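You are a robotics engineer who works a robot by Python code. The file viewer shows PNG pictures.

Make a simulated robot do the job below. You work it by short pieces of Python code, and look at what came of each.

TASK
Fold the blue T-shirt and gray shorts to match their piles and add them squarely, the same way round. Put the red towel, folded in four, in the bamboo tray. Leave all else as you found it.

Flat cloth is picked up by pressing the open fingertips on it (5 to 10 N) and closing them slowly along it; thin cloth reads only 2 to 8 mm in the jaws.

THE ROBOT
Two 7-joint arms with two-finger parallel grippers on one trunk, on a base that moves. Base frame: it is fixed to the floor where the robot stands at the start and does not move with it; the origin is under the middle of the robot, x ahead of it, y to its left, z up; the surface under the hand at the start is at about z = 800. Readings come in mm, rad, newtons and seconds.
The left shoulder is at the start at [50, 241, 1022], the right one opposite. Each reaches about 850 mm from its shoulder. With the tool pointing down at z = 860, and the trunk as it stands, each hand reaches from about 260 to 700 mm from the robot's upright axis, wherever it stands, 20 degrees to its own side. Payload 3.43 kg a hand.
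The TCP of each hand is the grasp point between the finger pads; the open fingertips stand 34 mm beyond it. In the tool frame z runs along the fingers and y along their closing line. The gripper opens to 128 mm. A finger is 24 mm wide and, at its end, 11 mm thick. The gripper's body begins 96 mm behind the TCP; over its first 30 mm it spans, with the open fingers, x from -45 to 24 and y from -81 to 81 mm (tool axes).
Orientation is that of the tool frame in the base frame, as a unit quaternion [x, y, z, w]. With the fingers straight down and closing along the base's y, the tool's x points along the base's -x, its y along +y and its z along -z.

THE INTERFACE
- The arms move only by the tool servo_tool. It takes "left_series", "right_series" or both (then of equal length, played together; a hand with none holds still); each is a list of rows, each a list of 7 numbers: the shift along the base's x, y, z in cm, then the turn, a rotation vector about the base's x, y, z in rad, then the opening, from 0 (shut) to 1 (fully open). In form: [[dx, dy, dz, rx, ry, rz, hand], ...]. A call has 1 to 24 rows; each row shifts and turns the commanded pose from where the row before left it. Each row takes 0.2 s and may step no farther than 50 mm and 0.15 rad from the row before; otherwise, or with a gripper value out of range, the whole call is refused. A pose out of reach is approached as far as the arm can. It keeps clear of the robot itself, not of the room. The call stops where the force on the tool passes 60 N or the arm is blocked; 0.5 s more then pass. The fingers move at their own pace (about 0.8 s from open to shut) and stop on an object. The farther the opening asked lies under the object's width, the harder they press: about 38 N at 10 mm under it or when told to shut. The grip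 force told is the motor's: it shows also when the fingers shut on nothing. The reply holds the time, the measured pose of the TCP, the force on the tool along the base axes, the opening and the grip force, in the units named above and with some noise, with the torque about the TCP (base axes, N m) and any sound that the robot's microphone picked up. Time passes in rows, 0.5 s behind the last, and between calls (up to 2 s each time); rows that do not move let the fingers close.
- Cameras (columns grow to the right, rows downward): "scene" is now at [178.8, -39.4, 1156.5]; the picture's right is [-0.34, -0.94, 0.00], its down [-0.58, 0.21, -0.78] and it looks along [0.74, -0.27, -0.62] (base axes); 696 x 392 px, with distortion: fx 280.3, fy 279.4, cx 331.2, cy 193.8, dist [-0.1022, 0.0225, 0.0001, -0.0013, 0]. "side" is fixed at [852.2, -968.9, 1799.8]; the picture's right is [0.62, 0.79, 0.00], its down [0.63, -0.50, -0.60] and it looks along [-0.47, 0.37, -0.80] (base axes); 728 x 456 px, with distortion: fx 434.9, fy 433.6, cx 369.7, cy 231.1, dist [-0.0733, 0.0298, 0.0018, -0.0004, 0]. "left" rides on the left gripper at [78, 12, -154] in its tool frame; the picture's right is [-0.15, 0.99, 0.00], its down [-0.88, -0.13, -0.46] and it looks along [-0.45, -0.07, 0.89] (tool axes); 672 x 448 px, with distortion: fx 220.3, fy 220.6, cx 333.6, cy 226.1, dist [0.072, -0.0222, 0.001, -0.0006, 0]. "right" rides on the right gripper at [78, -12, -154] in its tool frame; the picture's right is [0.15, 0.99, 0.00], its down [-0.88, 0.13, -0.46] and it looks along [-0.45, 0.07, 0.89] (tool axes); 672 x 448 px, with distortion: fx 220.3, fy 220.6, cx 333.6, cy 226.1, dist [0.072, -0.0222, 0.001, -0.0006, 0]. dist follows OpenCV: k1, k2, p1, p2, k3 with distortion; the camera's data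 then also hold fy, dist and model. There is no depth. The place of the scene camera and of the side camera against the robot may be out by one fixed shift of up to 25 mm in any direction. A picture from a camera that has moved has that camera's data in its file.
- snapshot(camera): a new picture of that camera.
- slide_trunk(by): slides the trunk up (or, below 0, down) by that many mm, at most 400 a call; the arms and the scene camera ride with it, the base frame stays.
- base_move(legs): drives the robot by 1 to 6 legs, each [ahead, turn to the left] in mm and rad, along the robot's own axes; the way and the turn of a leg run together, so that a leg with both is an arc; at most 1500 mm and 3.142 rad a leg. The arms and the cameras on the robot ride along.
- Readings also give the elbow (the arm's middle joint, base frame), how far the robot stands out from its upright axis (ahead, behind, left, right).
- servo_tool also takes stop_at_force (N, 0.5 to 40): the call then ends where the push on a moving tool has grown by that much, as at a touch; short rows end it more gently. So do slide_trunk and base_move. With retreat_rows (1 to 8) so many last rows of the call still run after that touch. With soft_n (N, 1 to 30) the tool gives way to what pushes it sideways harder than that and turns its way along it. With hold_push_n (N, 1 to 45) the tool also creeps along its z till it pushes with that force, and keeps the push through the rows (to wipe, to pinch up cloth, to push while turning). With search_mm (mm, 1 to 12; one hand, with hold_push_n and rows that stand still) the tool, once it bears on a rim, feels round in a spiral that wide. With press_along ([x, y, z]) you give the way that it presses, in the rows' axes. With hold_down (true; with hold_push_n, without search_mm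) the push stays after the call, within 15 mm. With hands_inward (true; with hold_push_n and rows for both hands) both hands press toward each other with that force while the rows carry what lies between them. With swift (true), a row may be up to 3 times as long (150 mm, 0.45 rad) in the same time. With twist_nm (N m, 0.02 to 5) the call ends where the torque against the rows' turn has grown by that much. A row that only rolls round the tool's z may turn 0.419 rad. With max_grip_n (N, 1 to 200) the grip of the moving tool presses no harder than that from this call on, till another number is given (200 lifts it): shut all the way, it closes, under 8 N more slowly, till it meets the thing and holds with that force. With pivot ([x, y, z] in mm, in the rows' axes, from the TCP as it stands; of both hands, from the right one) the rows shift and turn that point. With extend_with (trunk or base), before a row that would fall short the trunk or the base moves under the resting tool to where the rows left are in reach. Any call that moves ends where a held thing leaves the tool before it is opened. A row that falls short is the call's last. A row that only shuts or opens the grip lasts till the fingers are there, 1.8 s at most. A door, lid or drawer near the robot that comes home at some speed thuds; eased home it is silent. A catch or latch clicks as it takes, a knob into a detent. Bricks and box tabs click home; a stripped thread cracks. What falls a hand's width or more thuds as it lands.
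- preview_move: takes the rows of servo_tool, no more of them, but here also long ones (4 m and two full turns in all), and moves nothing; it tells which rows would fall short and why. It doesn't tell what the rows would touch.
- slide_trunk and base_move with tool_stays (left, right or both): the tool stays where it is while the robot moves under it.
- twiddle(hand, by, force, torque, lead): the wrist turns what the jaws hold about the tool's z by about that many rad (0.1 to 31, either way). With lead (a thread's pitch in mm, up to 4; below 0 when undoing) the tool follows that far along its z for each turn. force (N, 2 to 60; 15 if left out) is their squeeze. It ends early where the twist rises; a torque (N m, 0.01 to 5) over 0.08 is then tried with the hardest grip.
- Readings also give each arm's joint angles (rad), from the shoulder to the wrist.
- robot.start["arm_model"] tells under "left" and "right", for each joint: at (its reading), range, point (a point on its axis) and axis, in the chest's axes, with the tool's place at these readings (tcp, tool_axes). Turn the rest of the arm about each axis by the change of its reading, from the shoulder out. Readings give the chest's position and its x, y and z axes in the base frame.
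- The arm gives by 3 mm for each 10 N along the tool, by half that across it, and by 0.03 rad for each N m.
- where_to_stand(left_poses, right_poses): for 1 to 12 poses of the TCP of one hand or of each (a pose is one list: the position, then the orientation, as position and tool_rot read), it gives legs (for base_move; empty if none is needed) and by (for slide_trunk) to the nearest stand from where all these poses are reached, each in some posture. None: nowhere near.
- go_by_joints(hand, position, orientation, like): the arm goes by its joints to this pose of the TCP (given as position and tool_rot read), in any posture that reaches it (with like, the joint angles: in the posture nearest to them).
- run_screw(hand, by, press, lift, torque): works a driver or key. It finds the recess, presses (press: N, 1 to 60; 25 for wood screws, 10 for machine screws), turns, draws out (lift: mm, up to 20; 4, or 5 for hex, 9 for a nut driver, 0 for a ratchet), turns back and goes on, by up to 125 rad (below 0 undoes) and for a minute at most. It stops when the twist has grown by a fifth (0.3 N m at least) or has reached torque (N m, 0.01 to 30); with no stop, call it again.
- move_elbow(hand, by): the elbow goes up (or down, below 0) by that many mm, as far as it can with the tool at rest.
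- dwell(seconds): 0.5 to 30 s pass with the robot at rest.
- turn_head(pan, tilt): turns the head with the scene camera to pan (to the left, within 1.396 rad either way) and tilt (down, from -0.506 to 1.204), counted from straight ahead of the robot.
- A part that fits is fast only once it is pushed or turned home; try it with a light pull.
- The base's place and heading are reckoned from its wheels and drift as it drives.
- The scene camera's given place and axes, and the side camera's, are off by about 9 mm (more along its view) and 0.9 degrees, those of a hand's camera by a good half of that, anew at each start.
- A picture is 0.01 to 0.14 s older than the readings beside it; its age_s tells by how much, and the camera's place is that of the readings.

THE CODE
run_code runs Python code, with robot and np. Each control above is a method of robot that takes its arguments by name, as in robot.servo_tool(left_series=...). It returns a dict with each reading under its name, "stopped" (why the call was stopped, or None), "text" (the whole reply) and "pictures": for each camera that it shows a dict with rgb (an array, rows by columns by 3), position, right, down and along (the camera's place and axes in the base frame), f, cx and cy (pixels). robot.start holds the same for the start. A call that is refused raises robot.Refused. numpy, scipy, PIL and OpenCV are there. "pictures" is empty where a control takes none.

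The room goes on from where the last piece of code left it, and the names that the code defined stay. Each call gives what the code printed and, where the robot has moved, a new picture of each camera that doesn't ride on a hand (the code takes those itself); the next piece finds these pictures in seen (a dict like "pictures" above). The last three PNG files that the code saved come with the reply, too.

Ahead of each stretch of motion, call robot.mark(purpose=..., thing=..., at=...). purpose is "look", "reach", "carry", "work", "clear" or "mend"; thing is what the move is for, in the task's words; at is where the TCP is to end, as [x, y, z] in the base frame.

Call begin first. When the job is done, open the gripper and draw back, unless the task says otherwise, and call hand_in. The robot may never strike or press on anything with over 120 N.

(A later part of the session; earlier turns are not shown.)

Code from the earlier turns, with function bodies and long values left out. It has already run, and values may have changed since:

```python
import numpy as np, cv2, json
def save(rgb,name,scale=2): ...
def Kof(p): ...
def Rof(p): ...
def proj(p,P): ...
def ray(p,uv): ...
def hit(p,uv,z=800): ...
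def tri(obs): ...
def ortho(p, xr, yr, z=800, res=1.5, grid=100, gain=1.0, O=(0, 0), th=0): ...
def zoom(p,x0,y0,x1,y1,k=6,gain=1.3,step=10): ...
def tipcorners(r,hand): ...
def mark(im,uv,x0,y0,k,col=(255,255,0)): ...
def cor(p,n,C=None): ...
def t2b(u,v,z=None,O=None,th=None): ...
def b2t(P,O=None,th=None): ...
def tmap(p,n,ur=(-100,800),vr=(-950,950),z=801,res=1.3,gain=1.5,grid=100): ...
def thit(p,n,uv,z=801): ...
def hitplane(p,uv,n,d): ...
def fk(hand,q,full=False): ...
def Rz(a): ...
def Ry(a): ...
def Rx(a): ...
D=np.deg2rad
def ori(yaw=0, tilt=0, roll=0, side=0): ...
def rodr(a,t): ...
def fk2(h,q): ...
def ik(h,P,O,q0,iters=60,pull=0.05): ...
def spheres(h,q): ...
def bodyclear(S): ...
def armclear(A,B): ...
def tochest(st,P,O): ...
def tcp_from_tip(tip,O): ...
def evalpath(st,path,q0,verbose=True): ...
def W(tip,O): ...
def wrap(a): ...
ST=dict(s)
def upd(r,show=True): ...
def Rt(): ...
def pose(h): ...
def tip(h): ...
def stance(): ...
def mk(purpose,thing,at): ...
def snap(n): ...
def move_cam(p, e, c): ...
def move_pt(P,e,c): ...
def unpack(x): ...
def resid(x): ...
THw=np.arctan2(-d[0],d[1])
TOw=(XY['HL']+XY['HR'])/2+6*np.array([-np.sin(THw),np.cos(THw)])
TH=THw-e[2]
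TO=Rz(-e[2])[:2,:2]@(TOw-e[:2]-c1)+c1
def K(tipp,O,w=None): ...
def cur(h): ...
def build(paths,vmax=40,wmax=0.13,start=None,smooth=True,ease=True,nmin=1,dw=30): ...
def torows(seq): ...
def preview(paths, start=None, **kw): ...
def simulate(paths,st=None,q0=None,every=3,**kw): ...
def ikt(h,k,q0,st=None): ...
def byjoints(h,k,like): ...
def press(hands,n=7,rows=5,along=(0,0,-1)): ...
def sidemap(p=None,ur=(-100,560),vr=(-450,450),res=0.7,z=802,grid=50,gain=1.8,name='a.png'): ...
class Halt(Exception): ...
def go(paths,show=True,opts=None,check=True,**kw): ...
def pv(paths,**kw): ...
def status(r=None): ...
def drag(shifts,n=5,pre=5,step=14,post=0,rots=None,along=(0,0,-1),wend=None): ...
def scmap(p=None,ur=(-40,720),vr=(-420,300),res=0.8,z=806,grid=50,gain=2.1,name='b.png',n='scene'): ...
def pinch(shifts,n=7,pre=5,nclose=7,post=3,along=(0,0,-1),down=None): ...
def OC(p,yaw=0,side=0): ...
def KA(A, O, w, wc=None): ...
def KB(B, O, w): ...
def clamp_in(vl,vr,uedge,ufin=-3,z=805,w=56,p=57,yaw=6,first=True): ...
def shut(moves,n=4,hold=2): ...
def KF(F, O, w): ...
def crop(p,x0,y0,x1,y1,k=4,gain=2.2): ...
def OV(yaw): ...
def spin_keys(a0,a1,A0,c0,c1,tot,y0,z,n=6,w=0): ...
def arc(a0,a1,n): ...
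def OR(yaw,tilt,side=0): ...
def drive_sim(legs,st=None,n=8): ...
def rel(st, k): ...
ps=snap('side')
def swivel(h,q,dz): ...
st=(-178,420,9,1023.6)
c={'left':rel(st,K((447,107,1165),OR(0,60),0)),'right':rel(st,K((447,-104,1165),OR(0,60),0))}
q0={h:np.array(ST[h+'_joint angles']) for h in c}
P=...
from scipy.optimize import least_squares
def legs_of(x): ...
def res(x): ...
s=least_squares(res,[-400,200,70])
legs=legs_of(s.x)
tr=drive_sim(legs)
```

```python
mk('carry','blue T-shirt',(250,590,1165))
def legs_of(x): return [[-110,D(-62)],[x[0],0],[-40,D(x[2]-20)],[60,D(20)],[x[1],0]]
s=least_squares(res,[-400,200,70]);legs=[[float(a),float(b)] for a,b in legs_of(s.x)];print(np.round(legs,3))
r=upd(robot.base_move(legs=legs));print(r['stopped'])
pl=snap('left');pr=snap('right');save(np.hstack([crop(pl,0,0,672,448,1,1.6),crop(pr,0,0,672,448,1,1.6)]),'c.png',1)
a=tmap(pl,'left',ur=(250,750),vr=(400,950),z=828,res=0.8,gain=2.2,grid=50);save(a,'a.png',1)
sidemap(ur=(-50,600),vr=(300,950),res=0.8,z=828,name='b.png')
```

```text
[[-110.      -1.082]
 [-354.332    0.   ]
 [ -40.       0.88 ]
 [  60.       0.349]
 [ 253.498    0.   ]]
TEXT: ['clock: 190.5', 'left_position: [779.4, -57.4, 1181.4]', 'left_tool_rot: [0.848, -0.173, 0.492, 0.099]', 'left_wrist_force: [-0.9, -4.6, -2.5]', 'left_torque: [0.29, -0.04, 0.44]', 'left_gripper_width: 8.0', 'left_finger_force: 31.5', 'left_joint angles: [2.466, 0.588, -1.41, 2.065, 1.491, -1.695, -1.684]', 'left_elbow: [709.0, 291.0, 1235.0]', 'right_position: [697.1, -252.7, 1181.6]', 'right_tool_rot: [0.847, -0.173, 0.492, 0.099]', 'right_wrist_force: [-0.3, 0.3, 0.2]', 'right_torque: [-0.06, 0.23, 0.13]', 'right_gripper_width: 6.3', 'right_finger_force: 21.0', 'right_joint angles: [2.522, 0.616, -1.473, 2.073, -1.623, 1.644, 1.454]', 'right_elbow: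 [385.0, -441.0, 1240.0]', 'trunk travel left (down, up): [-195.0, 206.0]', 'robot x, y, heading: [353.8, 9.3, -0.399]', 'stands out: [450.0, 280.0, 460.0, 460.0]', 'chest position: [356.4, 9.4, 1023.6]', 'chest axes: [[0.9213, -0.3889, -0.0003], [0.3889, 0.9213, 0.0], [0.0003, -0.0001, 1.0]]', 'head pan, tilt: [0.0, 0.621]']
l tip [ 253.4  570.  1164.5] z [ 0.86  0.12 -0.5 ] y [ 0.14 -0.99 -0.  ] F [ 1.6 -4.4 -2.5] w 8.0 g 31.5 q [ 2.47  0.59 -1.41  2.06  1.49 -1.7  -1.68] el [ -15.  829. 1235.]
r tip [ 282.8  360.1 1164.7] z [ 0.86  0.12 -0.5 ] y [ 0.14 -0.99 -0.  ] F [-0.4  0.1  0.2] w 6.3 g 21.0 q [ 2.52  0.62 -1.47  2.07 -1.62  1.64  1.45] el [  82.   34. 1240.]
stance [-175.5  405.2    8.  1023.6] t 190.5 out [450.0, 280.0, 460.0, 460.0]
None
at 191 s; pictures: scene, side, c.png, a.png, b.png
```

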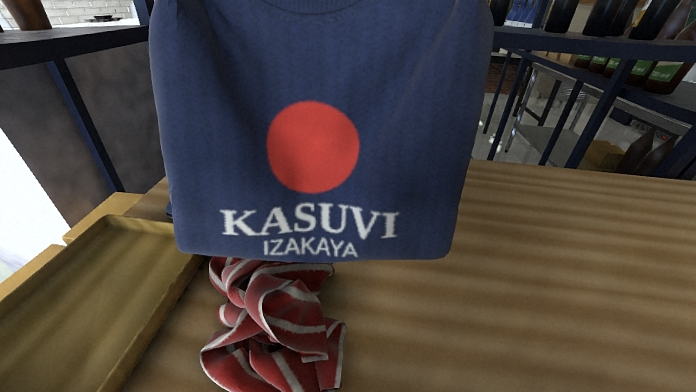

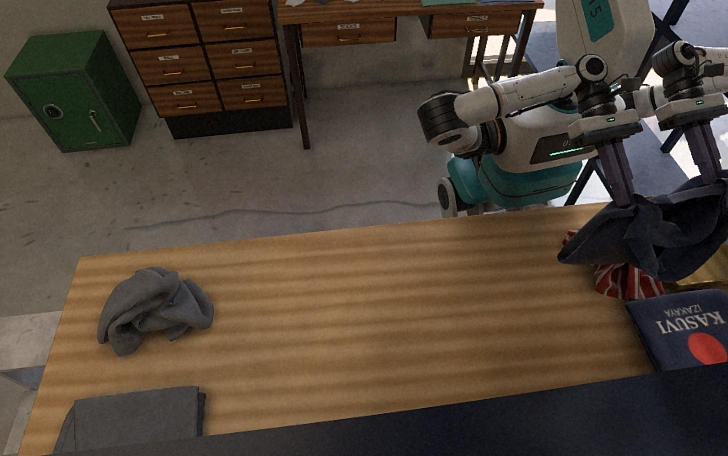

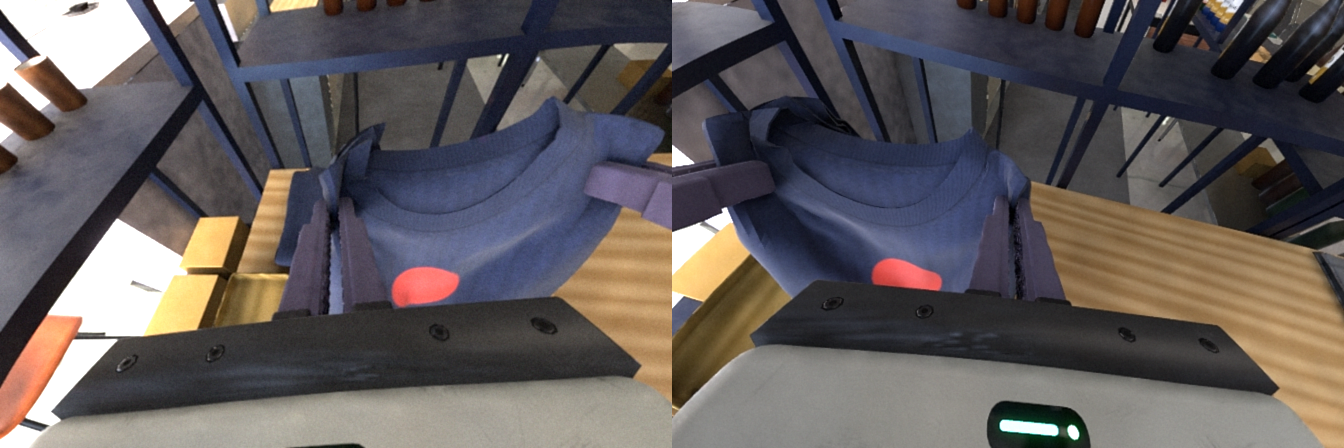

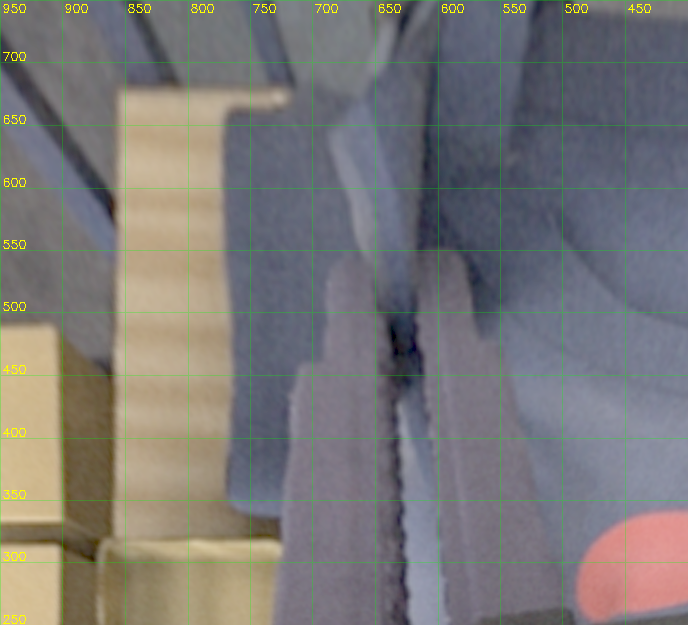

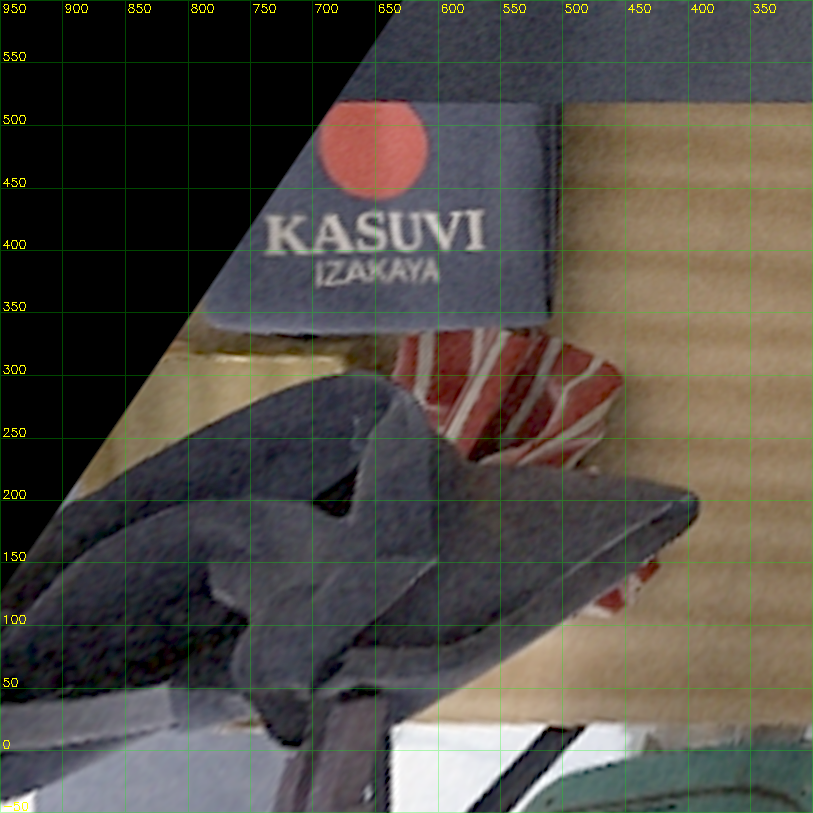

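```python
pc=seen['scene'];ps=seen['side']
a=tmap(pr,'right',ur=(-50,750),vr=(-100,950),z=801,res=1.2,gain=2.0,grid=50)
b=tmap(pl,'left',ur=(-50,750),vr=(500,1000),z=801,res=1.2,gain=2.0,grid=50)
save(np.hstack([b,a]),'a.png',1)
scmap(pc,ur=(-50,750),vr=(100,1000),res=0.9,z=828,name='b.png',gain=2.4)
print(TO,TH,TOw,THw)
from PIL import Image,ImageDraw
im=Image.fromarray(crop(ps,560,100,728,300,6,2.4));d=ImageDraw.Draw(im)
for h in('left','right'):
    t=tip(h);O=pose(h)[1]
    for sx in(-12,12):
        for sy in(-15,15):
            p=t+sx*O[:,0]+sy*O[:,1];uv=np.ravel(proj(cor(ps,'side'),t2b(p[0],p[1],p[2],TOw,THw)))
            x,y=(uv[0]+.5-560)*6,(uv[1]+.5-100)*6;d.ellipse([x-3,y-3,x+3,y+3],fill=(255,255,0))
save(np.array(im),'c.png',1)
```

```text
[ 296.95401761 -428.64521225] -0.5378060601099038 [ 292.61976034 -434.45016728] -0.544091378205694
at 191 s; pictures: a.png, b.png, c.png
```

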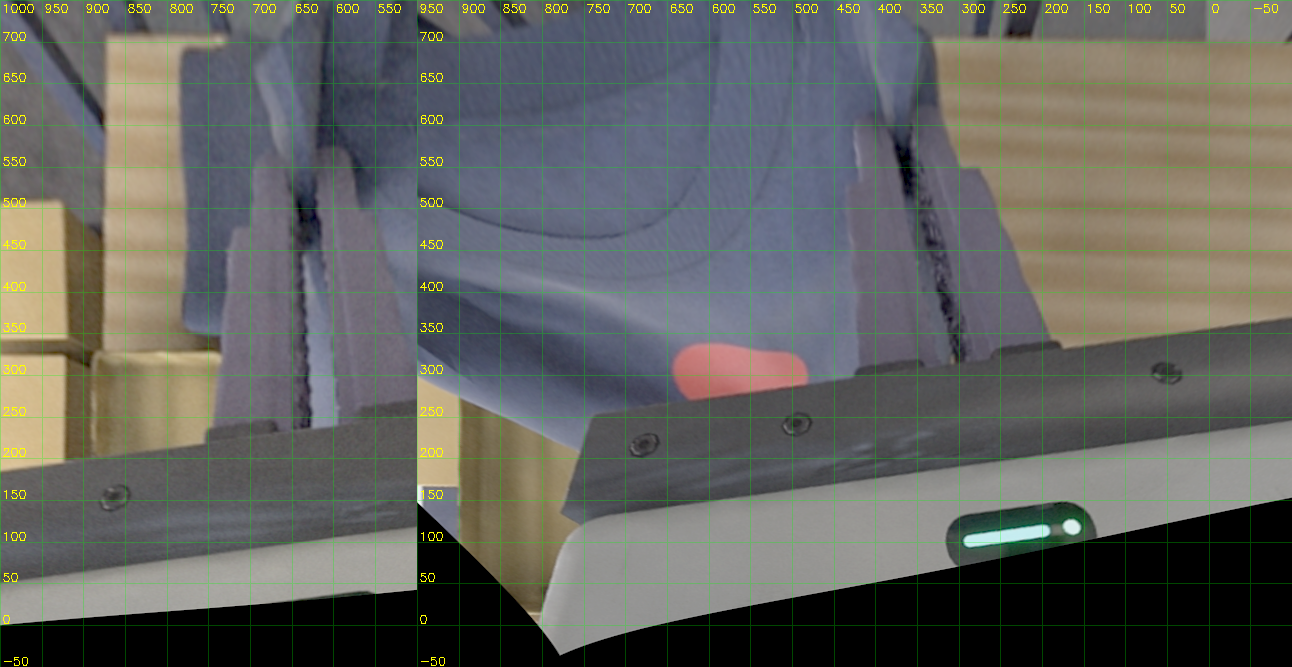

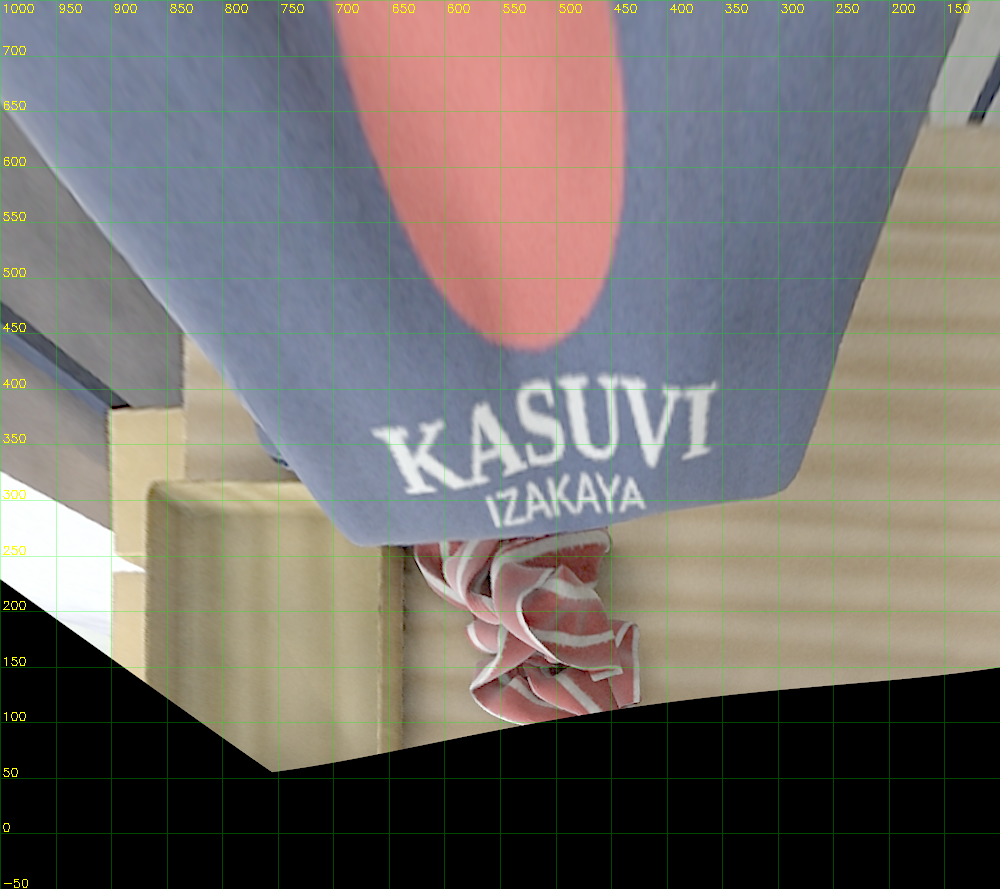

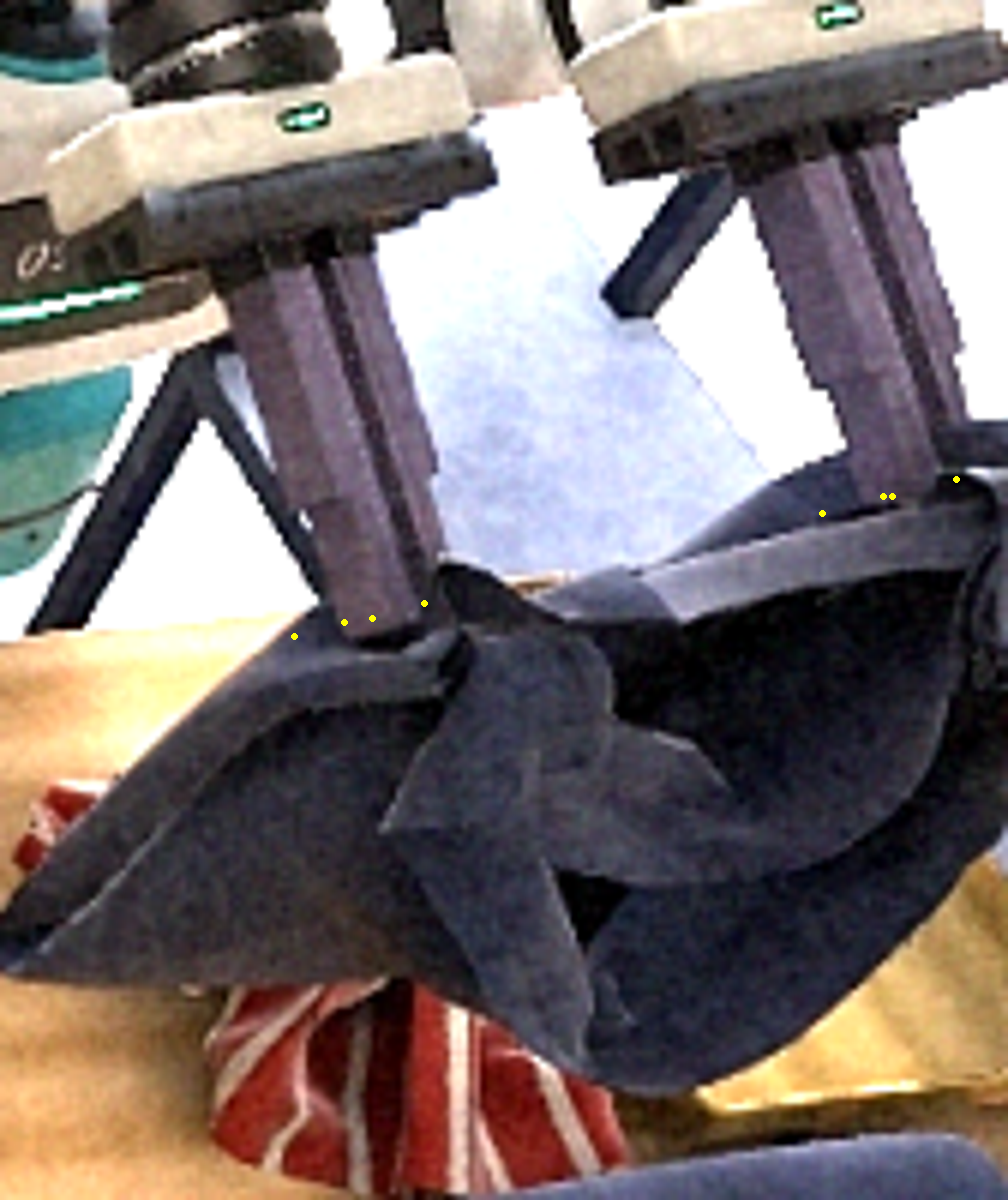

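```python
TO=np.array(t2b(0,-19,800))[:2];status()
def rayT(p,n,uv):
    a=thit(p,n,[uv],z=800)[0] if np.ndim(thit(p,n,[uv],z=800))>1 else thit(p,n,[uv],z=800)
    O,th=(TOw,THw) if n=='side' else (TO,TH)
    c=np.ravel(b2t(np.array(cor(p,n)['position'],float),O,th));d=np.ravel(a)-c;return c,d/np.linalg.norm(d)
def triT(obs):
    A=np.zeros((3,3));b=np.zeros(3);R=[rayT(*o) for o in obs]
    for c,d in R: M=np.eye(3)-np.outer(d,d);A+=M;b+=M@c
    x=np.linalg.solve(A,b);return x.round(1),[round(float(np.linalg.norm(np.cross(x-c,d))),1) for c,d in R]
print(triT([(pc,'scene',(448,257)),(ps,'side',(558,261))]))
for z in(885,890,895,900):
    print(z,thit(pc,'scene',[(178,255),(310,262),(448,257)],z=z).round())
```

```text
l tip [ 253.4  589.  1164.5] z [ 0.86  0.12 -0.5 ] y [ 0.14 -0.99 -0.  ] F [ 1.6 -4.4 -2.5] w 8.0 g 31.5 q [ 2.47  0.59 -1.41  2.06  1.49 -1.7  -1.68] el [ -15.  848. 1235.]
r tip [ 282.8  379.1 1164.7] z [ 0.86  0.12 -0.5 ] y [ 0.14 -0.99 -0.  ] F [-0.4  0.1  0.2] w 6.3 g 21.0 q [ 2.52  0.62 -1.47  2.07 -1.62  1.64  1.45] el [  82.   53. 1240.]
stance [-175.5  424.2    8.  1023.6] t 190.5 out [450.0, 280.0, 460.0, 460.0]
(array([242.3, 341.8, 902.8]), [4.2, 4.2])
885 [[209. 650. 885.]
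 [225. 492. 885.]
 [256. 331. 885.]]
890 [[205. 646. 890.]
 [221. 491. 890.]
 [251. 333. 890.]]
895 [[201. 642. 895.]
 [217. 490. 895.]
 [247. 335. 895.]]
900 [[198. 638. 900.]
 [213. 489. 900.]
 [242. 337. 900.]]
at 191 s; pictures: none, as the robot has not moved
```

```python
mk('carry','blue T-shirt',(388,745,1115))
P={'left':[K((335,680,1160),OR(30,63),0),K((388,745,1115),OR(38,63),0)],
   'right':[K((345,470,1160),OR(22,63),0),K((388,533,1115),OR(27,63),0)]}
simulate(P,every=2,vmax=25)
go(P,vmax=25)
pc=snap('scene');ps=snap('side');pl=snap('left')
scmap(pc,ur=(200,600),vr=(400,900),res=0.6,z=835,name='b.png',gain=2.4)
sidemap(ps,ur=(200,600),vr=(400,900),res=0.6,z=835,name='a.png',gain=2.4)
save(crop(pl,0,0,672,448,1,1.8),'c.png',1)
```

```text
0 l e=0/0.00 q=[ 2.5  0.6 -1.4  2.1  1.5 -1.7 -1.7] el=[ -18.  848. 1235.] body=18 | r e=0/0.00 q=[ 2.5  0.6 -1.5  2.1 -1.6  1.6  1.5] el=[  82.   54. 1240.] body=20 arms=42
2 l e=0/0.00 q=[ 2.5  0.6 -1.5  2.   1.4 -1.7 -1.7] el=[ -14.  845. 1235.] body=36 | r e=0/0.00 q=[ 2.5  0.6 -1.5  2.  -1.7  1.6  1.4] el=[  95.   64. 1235.] body=30 arms=36
4 l e=0/0.00 q=[ 2.5  0.5 -1.6  1.9  1.3 -1.7 -1.6] el=[  -6.  838. 1235.] body=66 | r e=0/0.00 q=[ 2.4  0.5 -1.5  2.  -1.8  1.5  1.3] el=[ 114.   77. 1225.] body=48 arms=35
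6 l e=0/0.00 q=[ 2.4  0.5 -1.7  1.8  1.2 -1.7 -1.6] el=[   5.  831. 1232.] body=105 | r e=0/0.00 q=[ 2.3  0.5 -1.5  1.9 -1.8  1.4  1.3] el=[ 131.   93. 1215.] body=69 arms=39
8 l e=0/0.00 q=[ 2.4  0.5 -1.8  1.8  1.2 -1.7 -1.6] el=[  15.  836. 1220.] body=141 | r e=0/0.00 q=[ 2.2  0.4 -1.5  1.8 -1.9  1.3  1.2] el=[ 148.  114. 1204.] body=86 arms=38
10 l e=0/0.00 q=[ 2.3  0.5 -1.8  1.7  1.1 -1.7 -1.6] el=[  24.  840. 1208.] body=148 | r e=0/0.00 q=[ 2.2  0.4 -1.6  1.8 -2.   1.2  1.2] el=[ 160.  127. 1192.] body=101 arms=31
rows 10
TEXT: ['clock: 194.3', 'left_position: [971.7, -8.3, 1129.6]', 'left_tool_rot: [0.85, 0.055, 0.522, -0.032]', 'left_wrist_force: [-3.0, -4.1, -1.9]', 'left_torque: [0.44, 0.12, 0.18]', 'left_gripper_width: 8.0', 'left_finger_force: 30.7', 'left_joint angles: [2.286, 0.548, -1.77, 1.756, 1.089, -1.717, -1.581]', 'left_elbow: [746.0, 264.0, 1201.0]', 'right_position: [863.9, -183.5, 1130.1]', 'right_tool_rot: [0.853, -0.028, 0.521, 0.017]', 'right_wrist_force: [0.0, -0.3, 0.5]', 'right_torque: [0.24, 0.1, 0.19]', 'right_gripper_width: 5.9', 'right_finger_force: 21.0', 'right_joint angles: [2.215, 0.394, -1.587, 1.798, -1.953, 1.194, 1.257]', 'right_elbow: [487.0, -417.0, 1200.0]', 'trunk travel left (down, up): [-195.0, 206.0]', 'robot x, y, heading: [354.3, 9.1, -0.399]', 'stands out: [610.0, 280.0, 450.0, 390.0]', 'chest position: [356.7, 9.3, 1023.6]', 'chest axes: [[0.9213, -0.3889, 0.0], [0.3889, 0.9213, 0.0], [0.0, 0.0, 1.0]]', 'head pan, tilt: [0.0, 0.621]']
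l tip [ 388.1  744.3 1114.2] z [ 0.7   0.55 -0.45] y [ 0.62 -0.79  0.  ] F [-0.5 -5.1 -1.9] w 8.0 g 30.7 q [ 2.29  0.55 -1.77  1.76  1.09 -1.72 -1.58] el [  31.  844. 1201.]
r tip [ 388.3  533.7 1114.6] z [ 0.79  0.4  -0.46] y [ 0.45 -0.89 -0.  ] F [ 0.2 -0.3  0.5] w 5.9 g 21.0 q [ 2.22  0.39 -1.59  1.8  -1.95  1.19  1.26] el [ 157.  126. 1200.]
stance [-175.   424.3    8.  1023.6] t 194.3 out [610.0, 280.0, 450.0, 390.0]
at 194 s; pictures: scene, side, b.png, a.png, c.png
```

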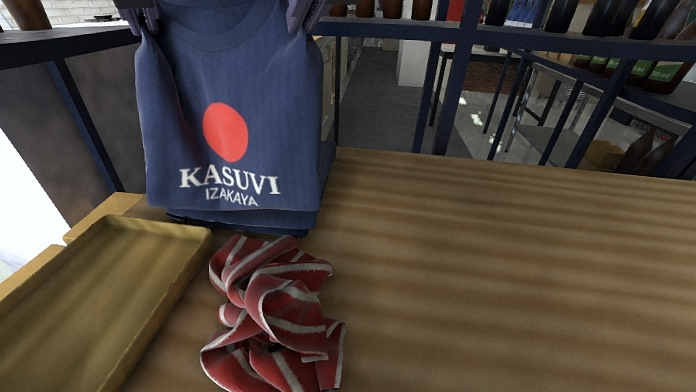

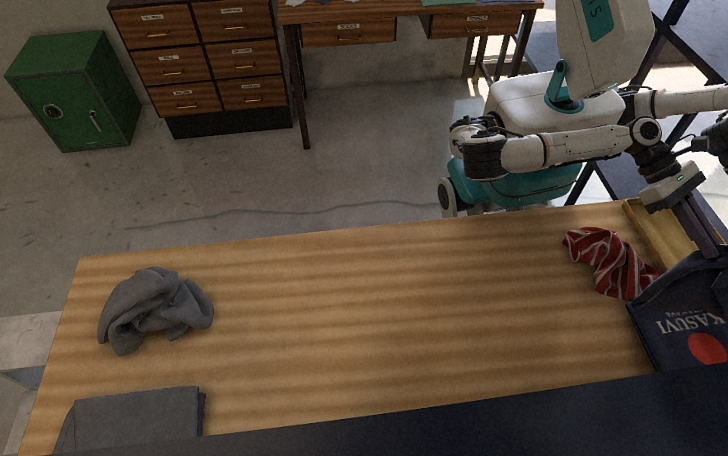

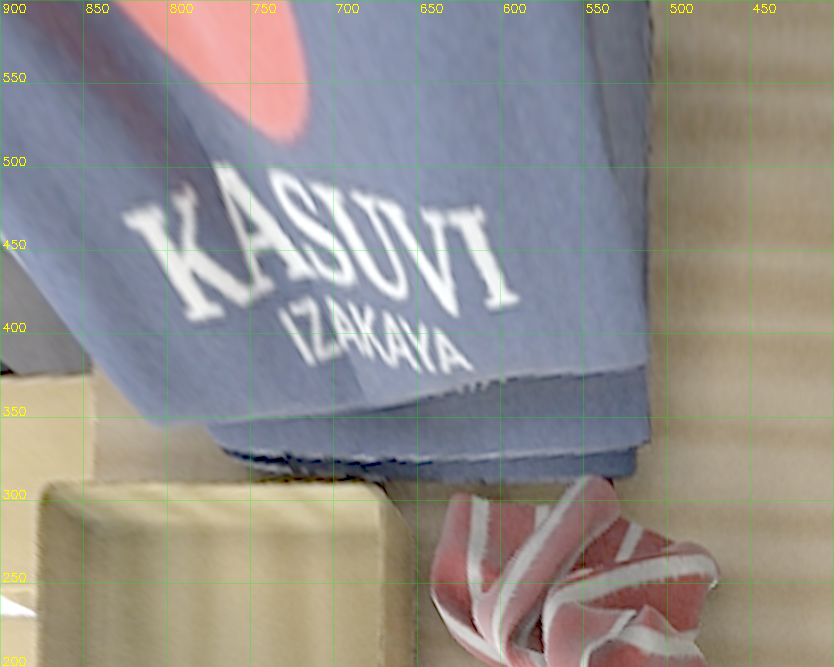

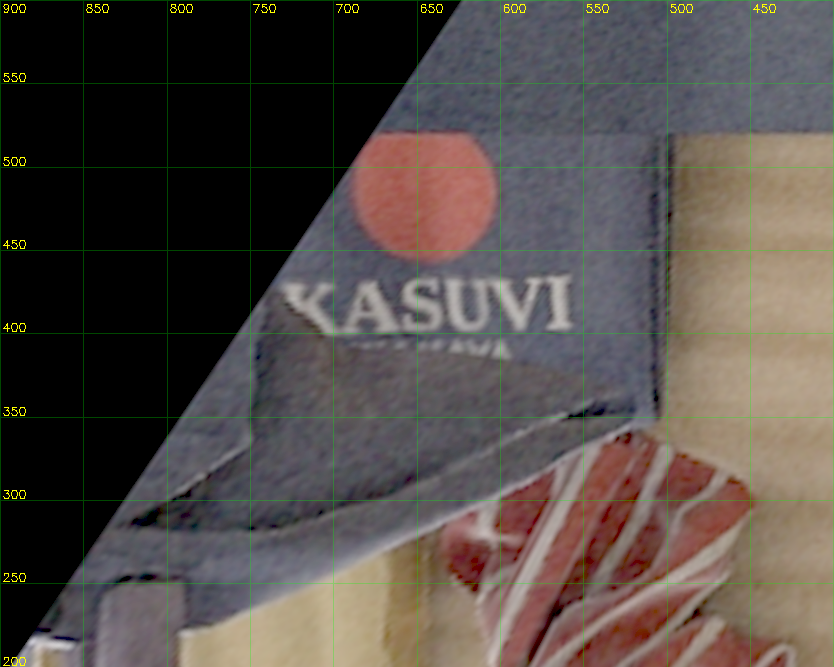

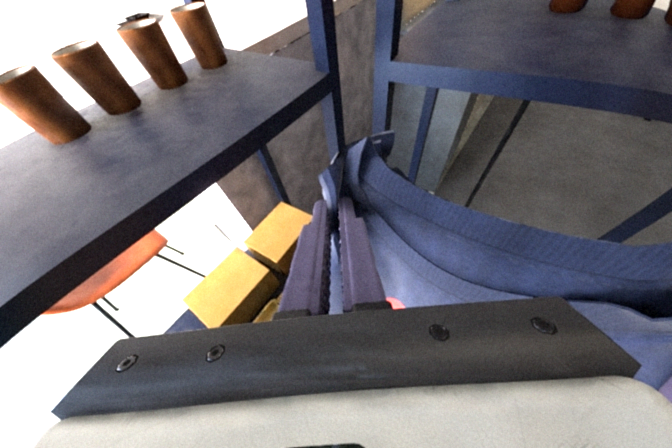

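```python
mk('carry','blue T-shirt',(525,753,980))
P={'left':[K((396,745,1104),OR(36,63),0),K((402,746,1080),OR(35,63),0),K((457,750,1030),OR(29,61),0),K((525,753,980),OR(22,59),0)],
   'right':[K((372,534,1104),OR(24,63),0),K((382,535,1080),OR(23,63),0),K((449,538,1030),OR(21,61),0),K((523,541,980),OR(19,59),0)]}
go(P,vmax=18)
pc=snap('scene');ps=snap('side');pl=snap('left');pr=snap('right')
scmap(pc,ur=(200,600),vr=(400,900),res=0.6,z=830,name='b.png',gain=2.4)
sidemap(ps,ur=(200,600),vr=(400,900),res=0.6,z=830,name='a.png',gain=2.4)
save(np.hstack([crop(pl,0,0,672,448,1,1.8),crop(pr,0,0,672,448,1,1.8)]),'c.png',1)
```

```text
rows 14
TEXT: ['clock: 197.9', 'left_position: [1095.4, -62.3, 998.5]', 'left_tool_rot: [0.868, -0.067, 0.49, 0.036]', 'left_wrist_force: [-4.0, -5.1, -1.9]', 'left_torque: [0.46, -0.03, 0.47]', 'left_gripper_width: 8.0', 'left_finger_force: 30.5', 'left_joint angles: [1.969, 0.555, -1.857, 1.478, 0.92, -1.169, -1.789]', 'left_elbow: [788.0, 249.0, 1124.0]', 'right_position: [984.4, -242.6, 997.8]', 'right_tool_rot: [0.865, -0.087, 0.492, 0.049]', 'right_wrist_force: [0.1, 1.5, 0.4]', 'right_torque: [0.1, 0.2, 0.02]', 'right_gripper_width: 5.9', 'right_finger_force: 21.6', 'right_joint angles: [1.948, 0.232, -1.791, 1.428, -2.159, 1.002, 1.281]', 'right_elbow: [552.0, -392.0, 1132.0]', 'trunk travel left (down, up): [-195.0, 206.0]', 'robot x, y, heading: [354.3, 9.1, -0.399]', 'stands out: [750.0, 280.0, 460.0, 360.0]', 'chest position: [356.7, 9.2, 1022.7]', 'chest axes: [[0.9213, -0.3889, -0.0001], [0.3889, 0.9213, 0.0001], [0.0, -0.0001, 1.0]]', 'head pan, tilt: [0.0, 0.621]']
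l tip [525.  753.6 980.9] z [ 0.79  0.32 -0.52] y [ 0.38 -0.93 -0.  ] F [-0.8 -6.4 -1.9] w 8.0 g 30.5 q [ 1.97  0.56 -1.86  1.48  0.92 -1.17 -1.79] el [  75.  853. 1124.]
r tip [522.7 540.6 980.4] z [ 0.81  0.29 -0.51] y [ 0.33 -0.94 -0.  ] F [-0.7  1.3  0.4] w 5.9 g 21.6 q [ 1.95  0.23 -1.79  1.43 -2.16  1.    1.28] el [ 200.  181. 1132.]
stance [-175.   424.3    8.  1022.7] t 197.9 out [750.0, 280.0, 460.0, 360.0]
at 198 s; pictures: scene, side, b.png, a.png, c.png
```

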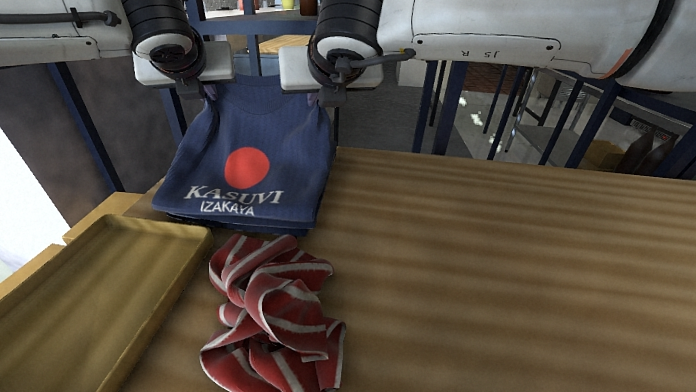

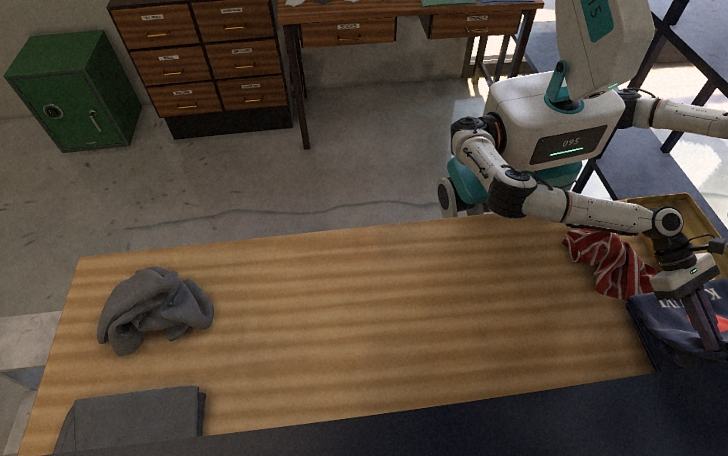

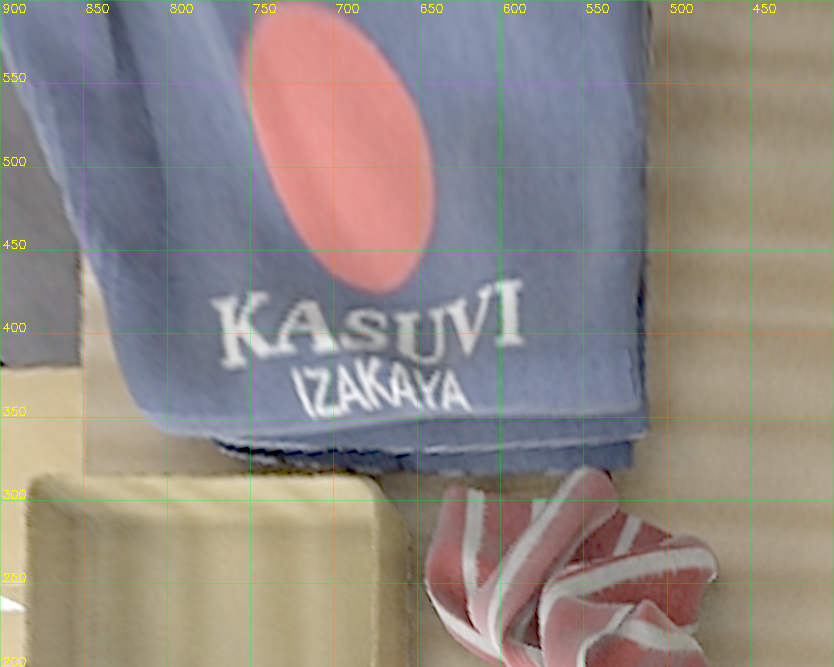

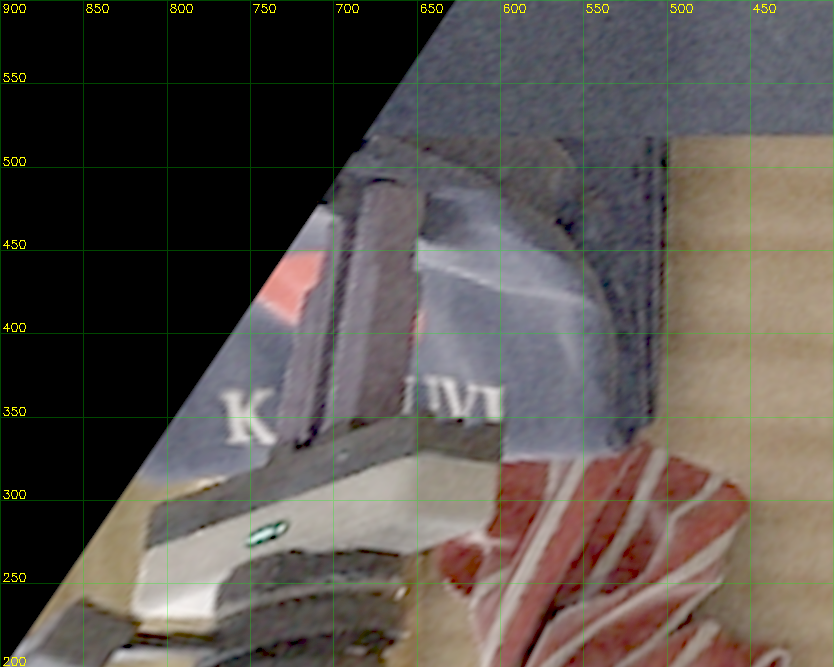

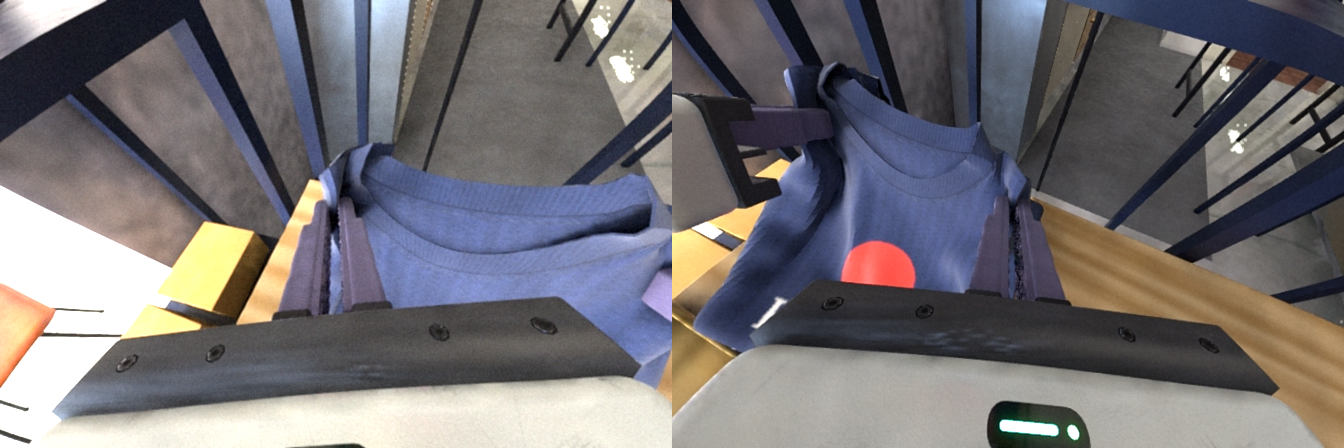

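```python
mk('carry','blue T-shirt',(610,752,856))
P={'left':[K((570,753,932),OR(15,58),0),K((597,752,888),OR(10,57),0),K((608,752,858),OR(8,56),0)],
   'right':[K((572,541,932),OR(17,58),0),K((601,541,888),OR(15,57),0),K((612,541,858),OR(14,56),0)]}
simulate(P,every=4,vmax=18)
go(P,vmax=18)
pc=snap('scene');ps=snap('side');pl=snap('left');pr=snap('right')
save(crop(pc,130,80,370,260,4,2.2),'b.png',1)
save(np.hstack([crop(pl,0,0,672,448,1,1.8),crop(pr,0,0,672,448,1,1.8)]),'c.png',1)
a=tmap(pl,'left',ur=(400,750),vr=(450,900),z=838,res=0.7,gain=2.4,grid=50)
b=tmap(pr,'right',ur=(400,750),vr=(450,900),z=838,res=0.7,gain=2.4,grid=50)
save(np.hstack([a,b]),'a.png',1)
```

```text
0 l e=0/0.00 q=[ 2.   0.6 -1.8  1.5  0.9 -1.2 -1.8] el=[  74.  852. 1119.] body=158 | r e=0/0.00 q=[ 1.9  0.2 -1.8  1.4 -2.2  1.   1.3] el=[ 199.  182. 1130.] body=116 arms=48
4 l e=0/0.00 q=[ 1.8  0.5 -1.8  1.3  0.9 -1.  -2. ] el=[  89.  848. 1082.] body=159 | r e=0/0.00 q=[ 1.8  0.2 -1.8  1.2 -2.2  0.9  1.2] el=[ 209.  206. 1099.] body=110 arms=51
8 l e=0/0.00 q=[ 1.7  0.5 -1.7  1.1  0.9 -0.8 -2.1] el=[ 102.  837. 1044.] body=155 | r e=0/0.00 q=[ 1.7  0.1 -1.8  1.  -2.2  0.8  1.2] el=[ 213.  239. 1060.] body=100 arms=56
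10 l e=0/0.00 q=[ 1.6  0.5 -1.7  1.1  0.9 -0.7 -2.2] el=[ 107.  830. 1031.] body=152 | r e=0/0.00 q=[ 1.7  0.  -1.8  0.9 -2.2  0.8  1.1] el=[ 212.  251. 1045.] body=96 arms=57
rows 10
TEXT: ['clock: 201.0', 'left_position: [1167.4, -99.6, 883.1]', 'left_tool_rot: [0.864, -0.174, 0.462, 0.094]', 'left_wrist_force: [-5.1, -2.7, 6.3]', 'left_torque: [0.33, -0.03, 0.73]', 'left_gripper_width: 7.7', 'left_finger_force: 30.4', 'left_joint angles: [1.7, 0.457, -1.873, 1.07, 0.993, -0.686, -2.119]', 'left_elbow: [806.0, 211.0, 1055.0]', 'right_position: [1062.0, -284.5, 881.0]', 'right_tool_rot: [0.873, -0.128, 0.465, 0.071]', 'right_wrist_force: [-2.5, 0.7, 6.4]', 'right_torque: [0.39, 0.13, 0.35]', 'right_gripper_width: 5.2', 'right_finger_force: 38.0', 'right_joint angles: [1.674, 0.014, -1.847, 0.895, -2.197, 0.817, 1.164]', 'right_elbow: [600.0, -339.0, 1050.0]', 'trunk travel left (down, up): [-195.0, 206.0]', 'robot x, y, heading: [354.3, 9.1, -0.399]', 'stands out: [820.0, 280.0, 430.0, 300.0]', 'chest position: [355.2, 9.8, 1024.2]', 'chest axes: [[0.9213, -0.3889, 0.0021], [0.3889, 0.9213, 0.0002], [-0.002, 0.0006, 1.0]]', 'head pan, tilt: [0.0, 0.621]']
l tip [607.  751.4 864.2] z [ 0.82  0.11 -0.56] y [ 0.14 -0.99  0.  ] F [-3.  -4.9  6.3] w 7.7 g 30.4 q [ 1.7   0.46 -1.87  1.07  0.99 -0.69 -2.12] el [ 110.  829. 1055.]
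r tip [610.6 541.4 862. ] z [ 0.81  0.2  -0.56] y [ 0.24 -0.97  0.  ] F [-2.5 -0.7  6.4] w 5.2 g 38.0 q [ 1.67  0.01 -1.85  0.9  -2.2   0.82  1.16] el [ 214.  251. 1050.]
stance [-175.   424.3    8.  1024.2] t 201.0 out [820.0, 280.0, 430.0, 300.0]
at 201 s; pictures: scene, side, b.png, c.png, a.png
```

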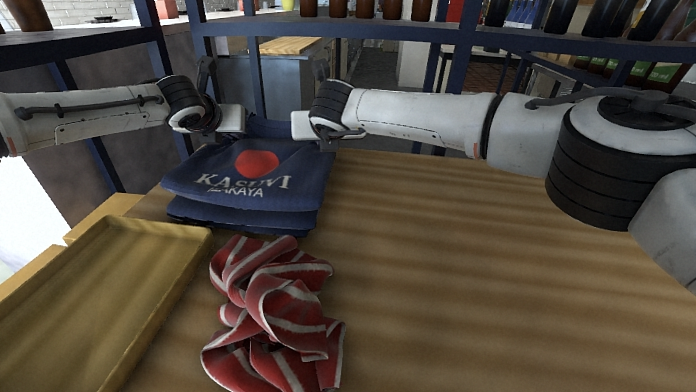

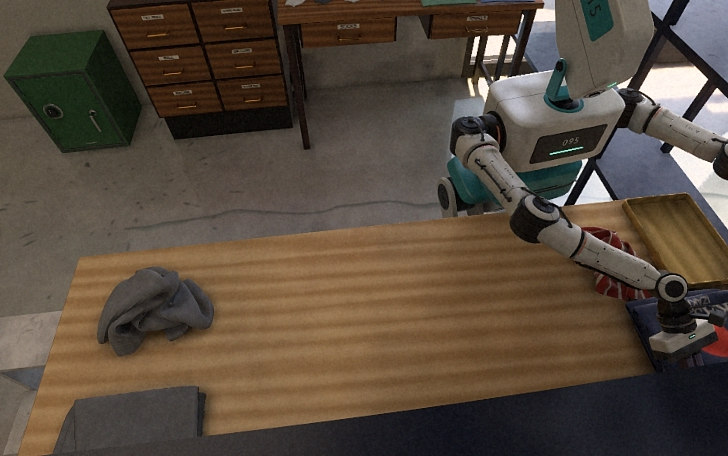

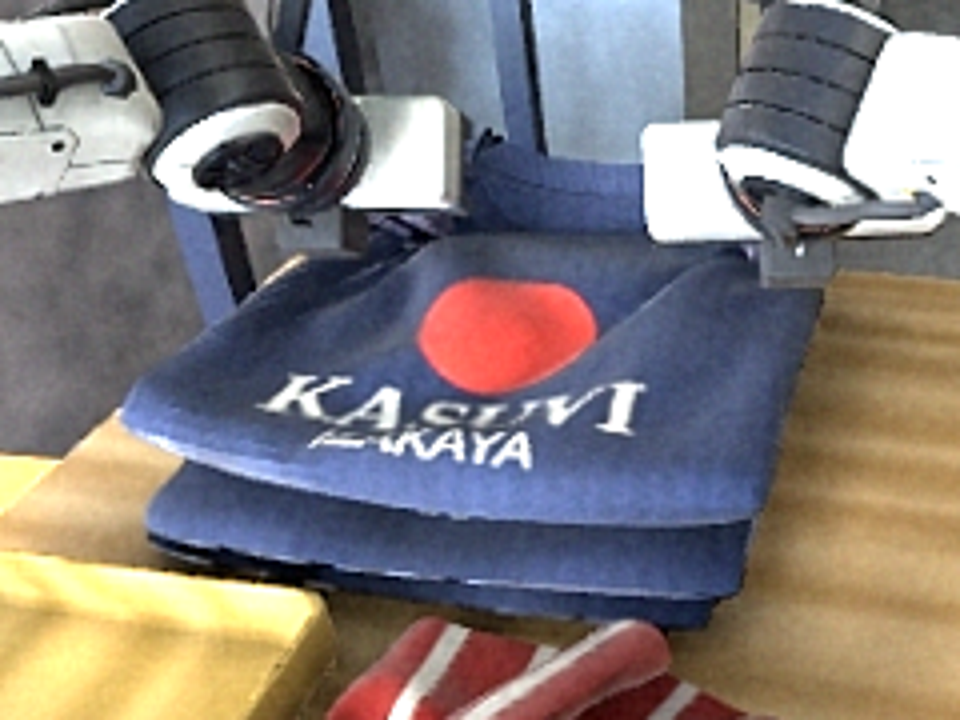

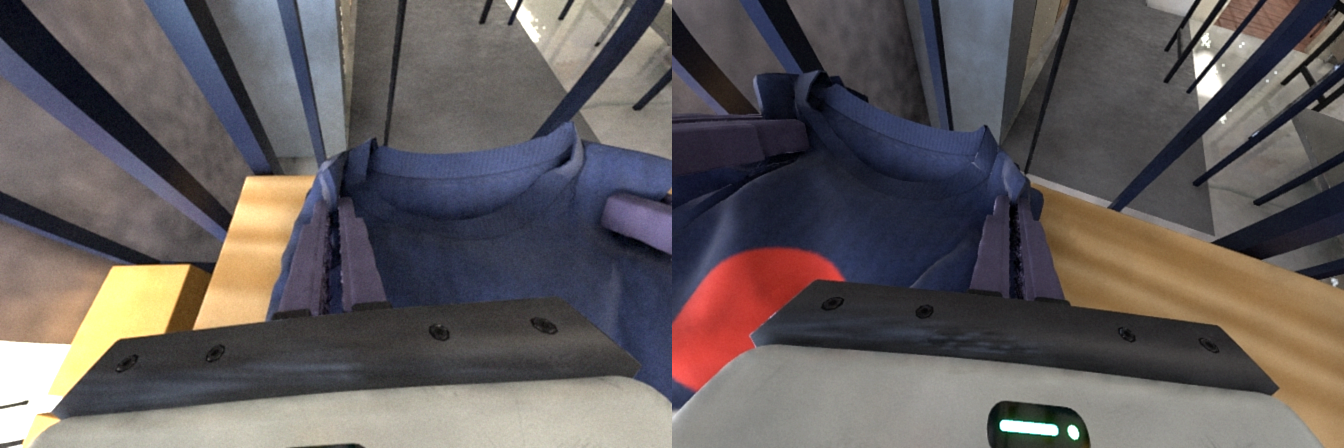

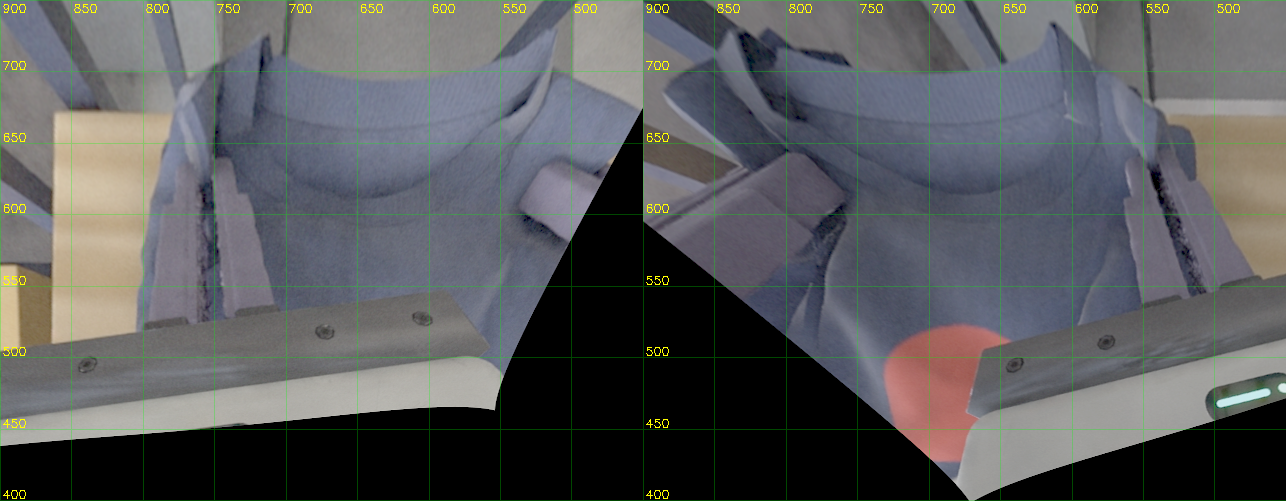

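```python
save(crop(ps,600,260,728,385,8,2.6),'a.png',1)
scmap(pc,ur=(250,750),vr=(400,900),res=0.6,z=835,name='b.png',gain=2.4)
sidemap(ps,ur=(200,600),vr=(400,900),res=0.6,z=835,name='c.png',gain=2.6)
```

```text
at 201 s; pictures: a.png, b.png, c.png
```

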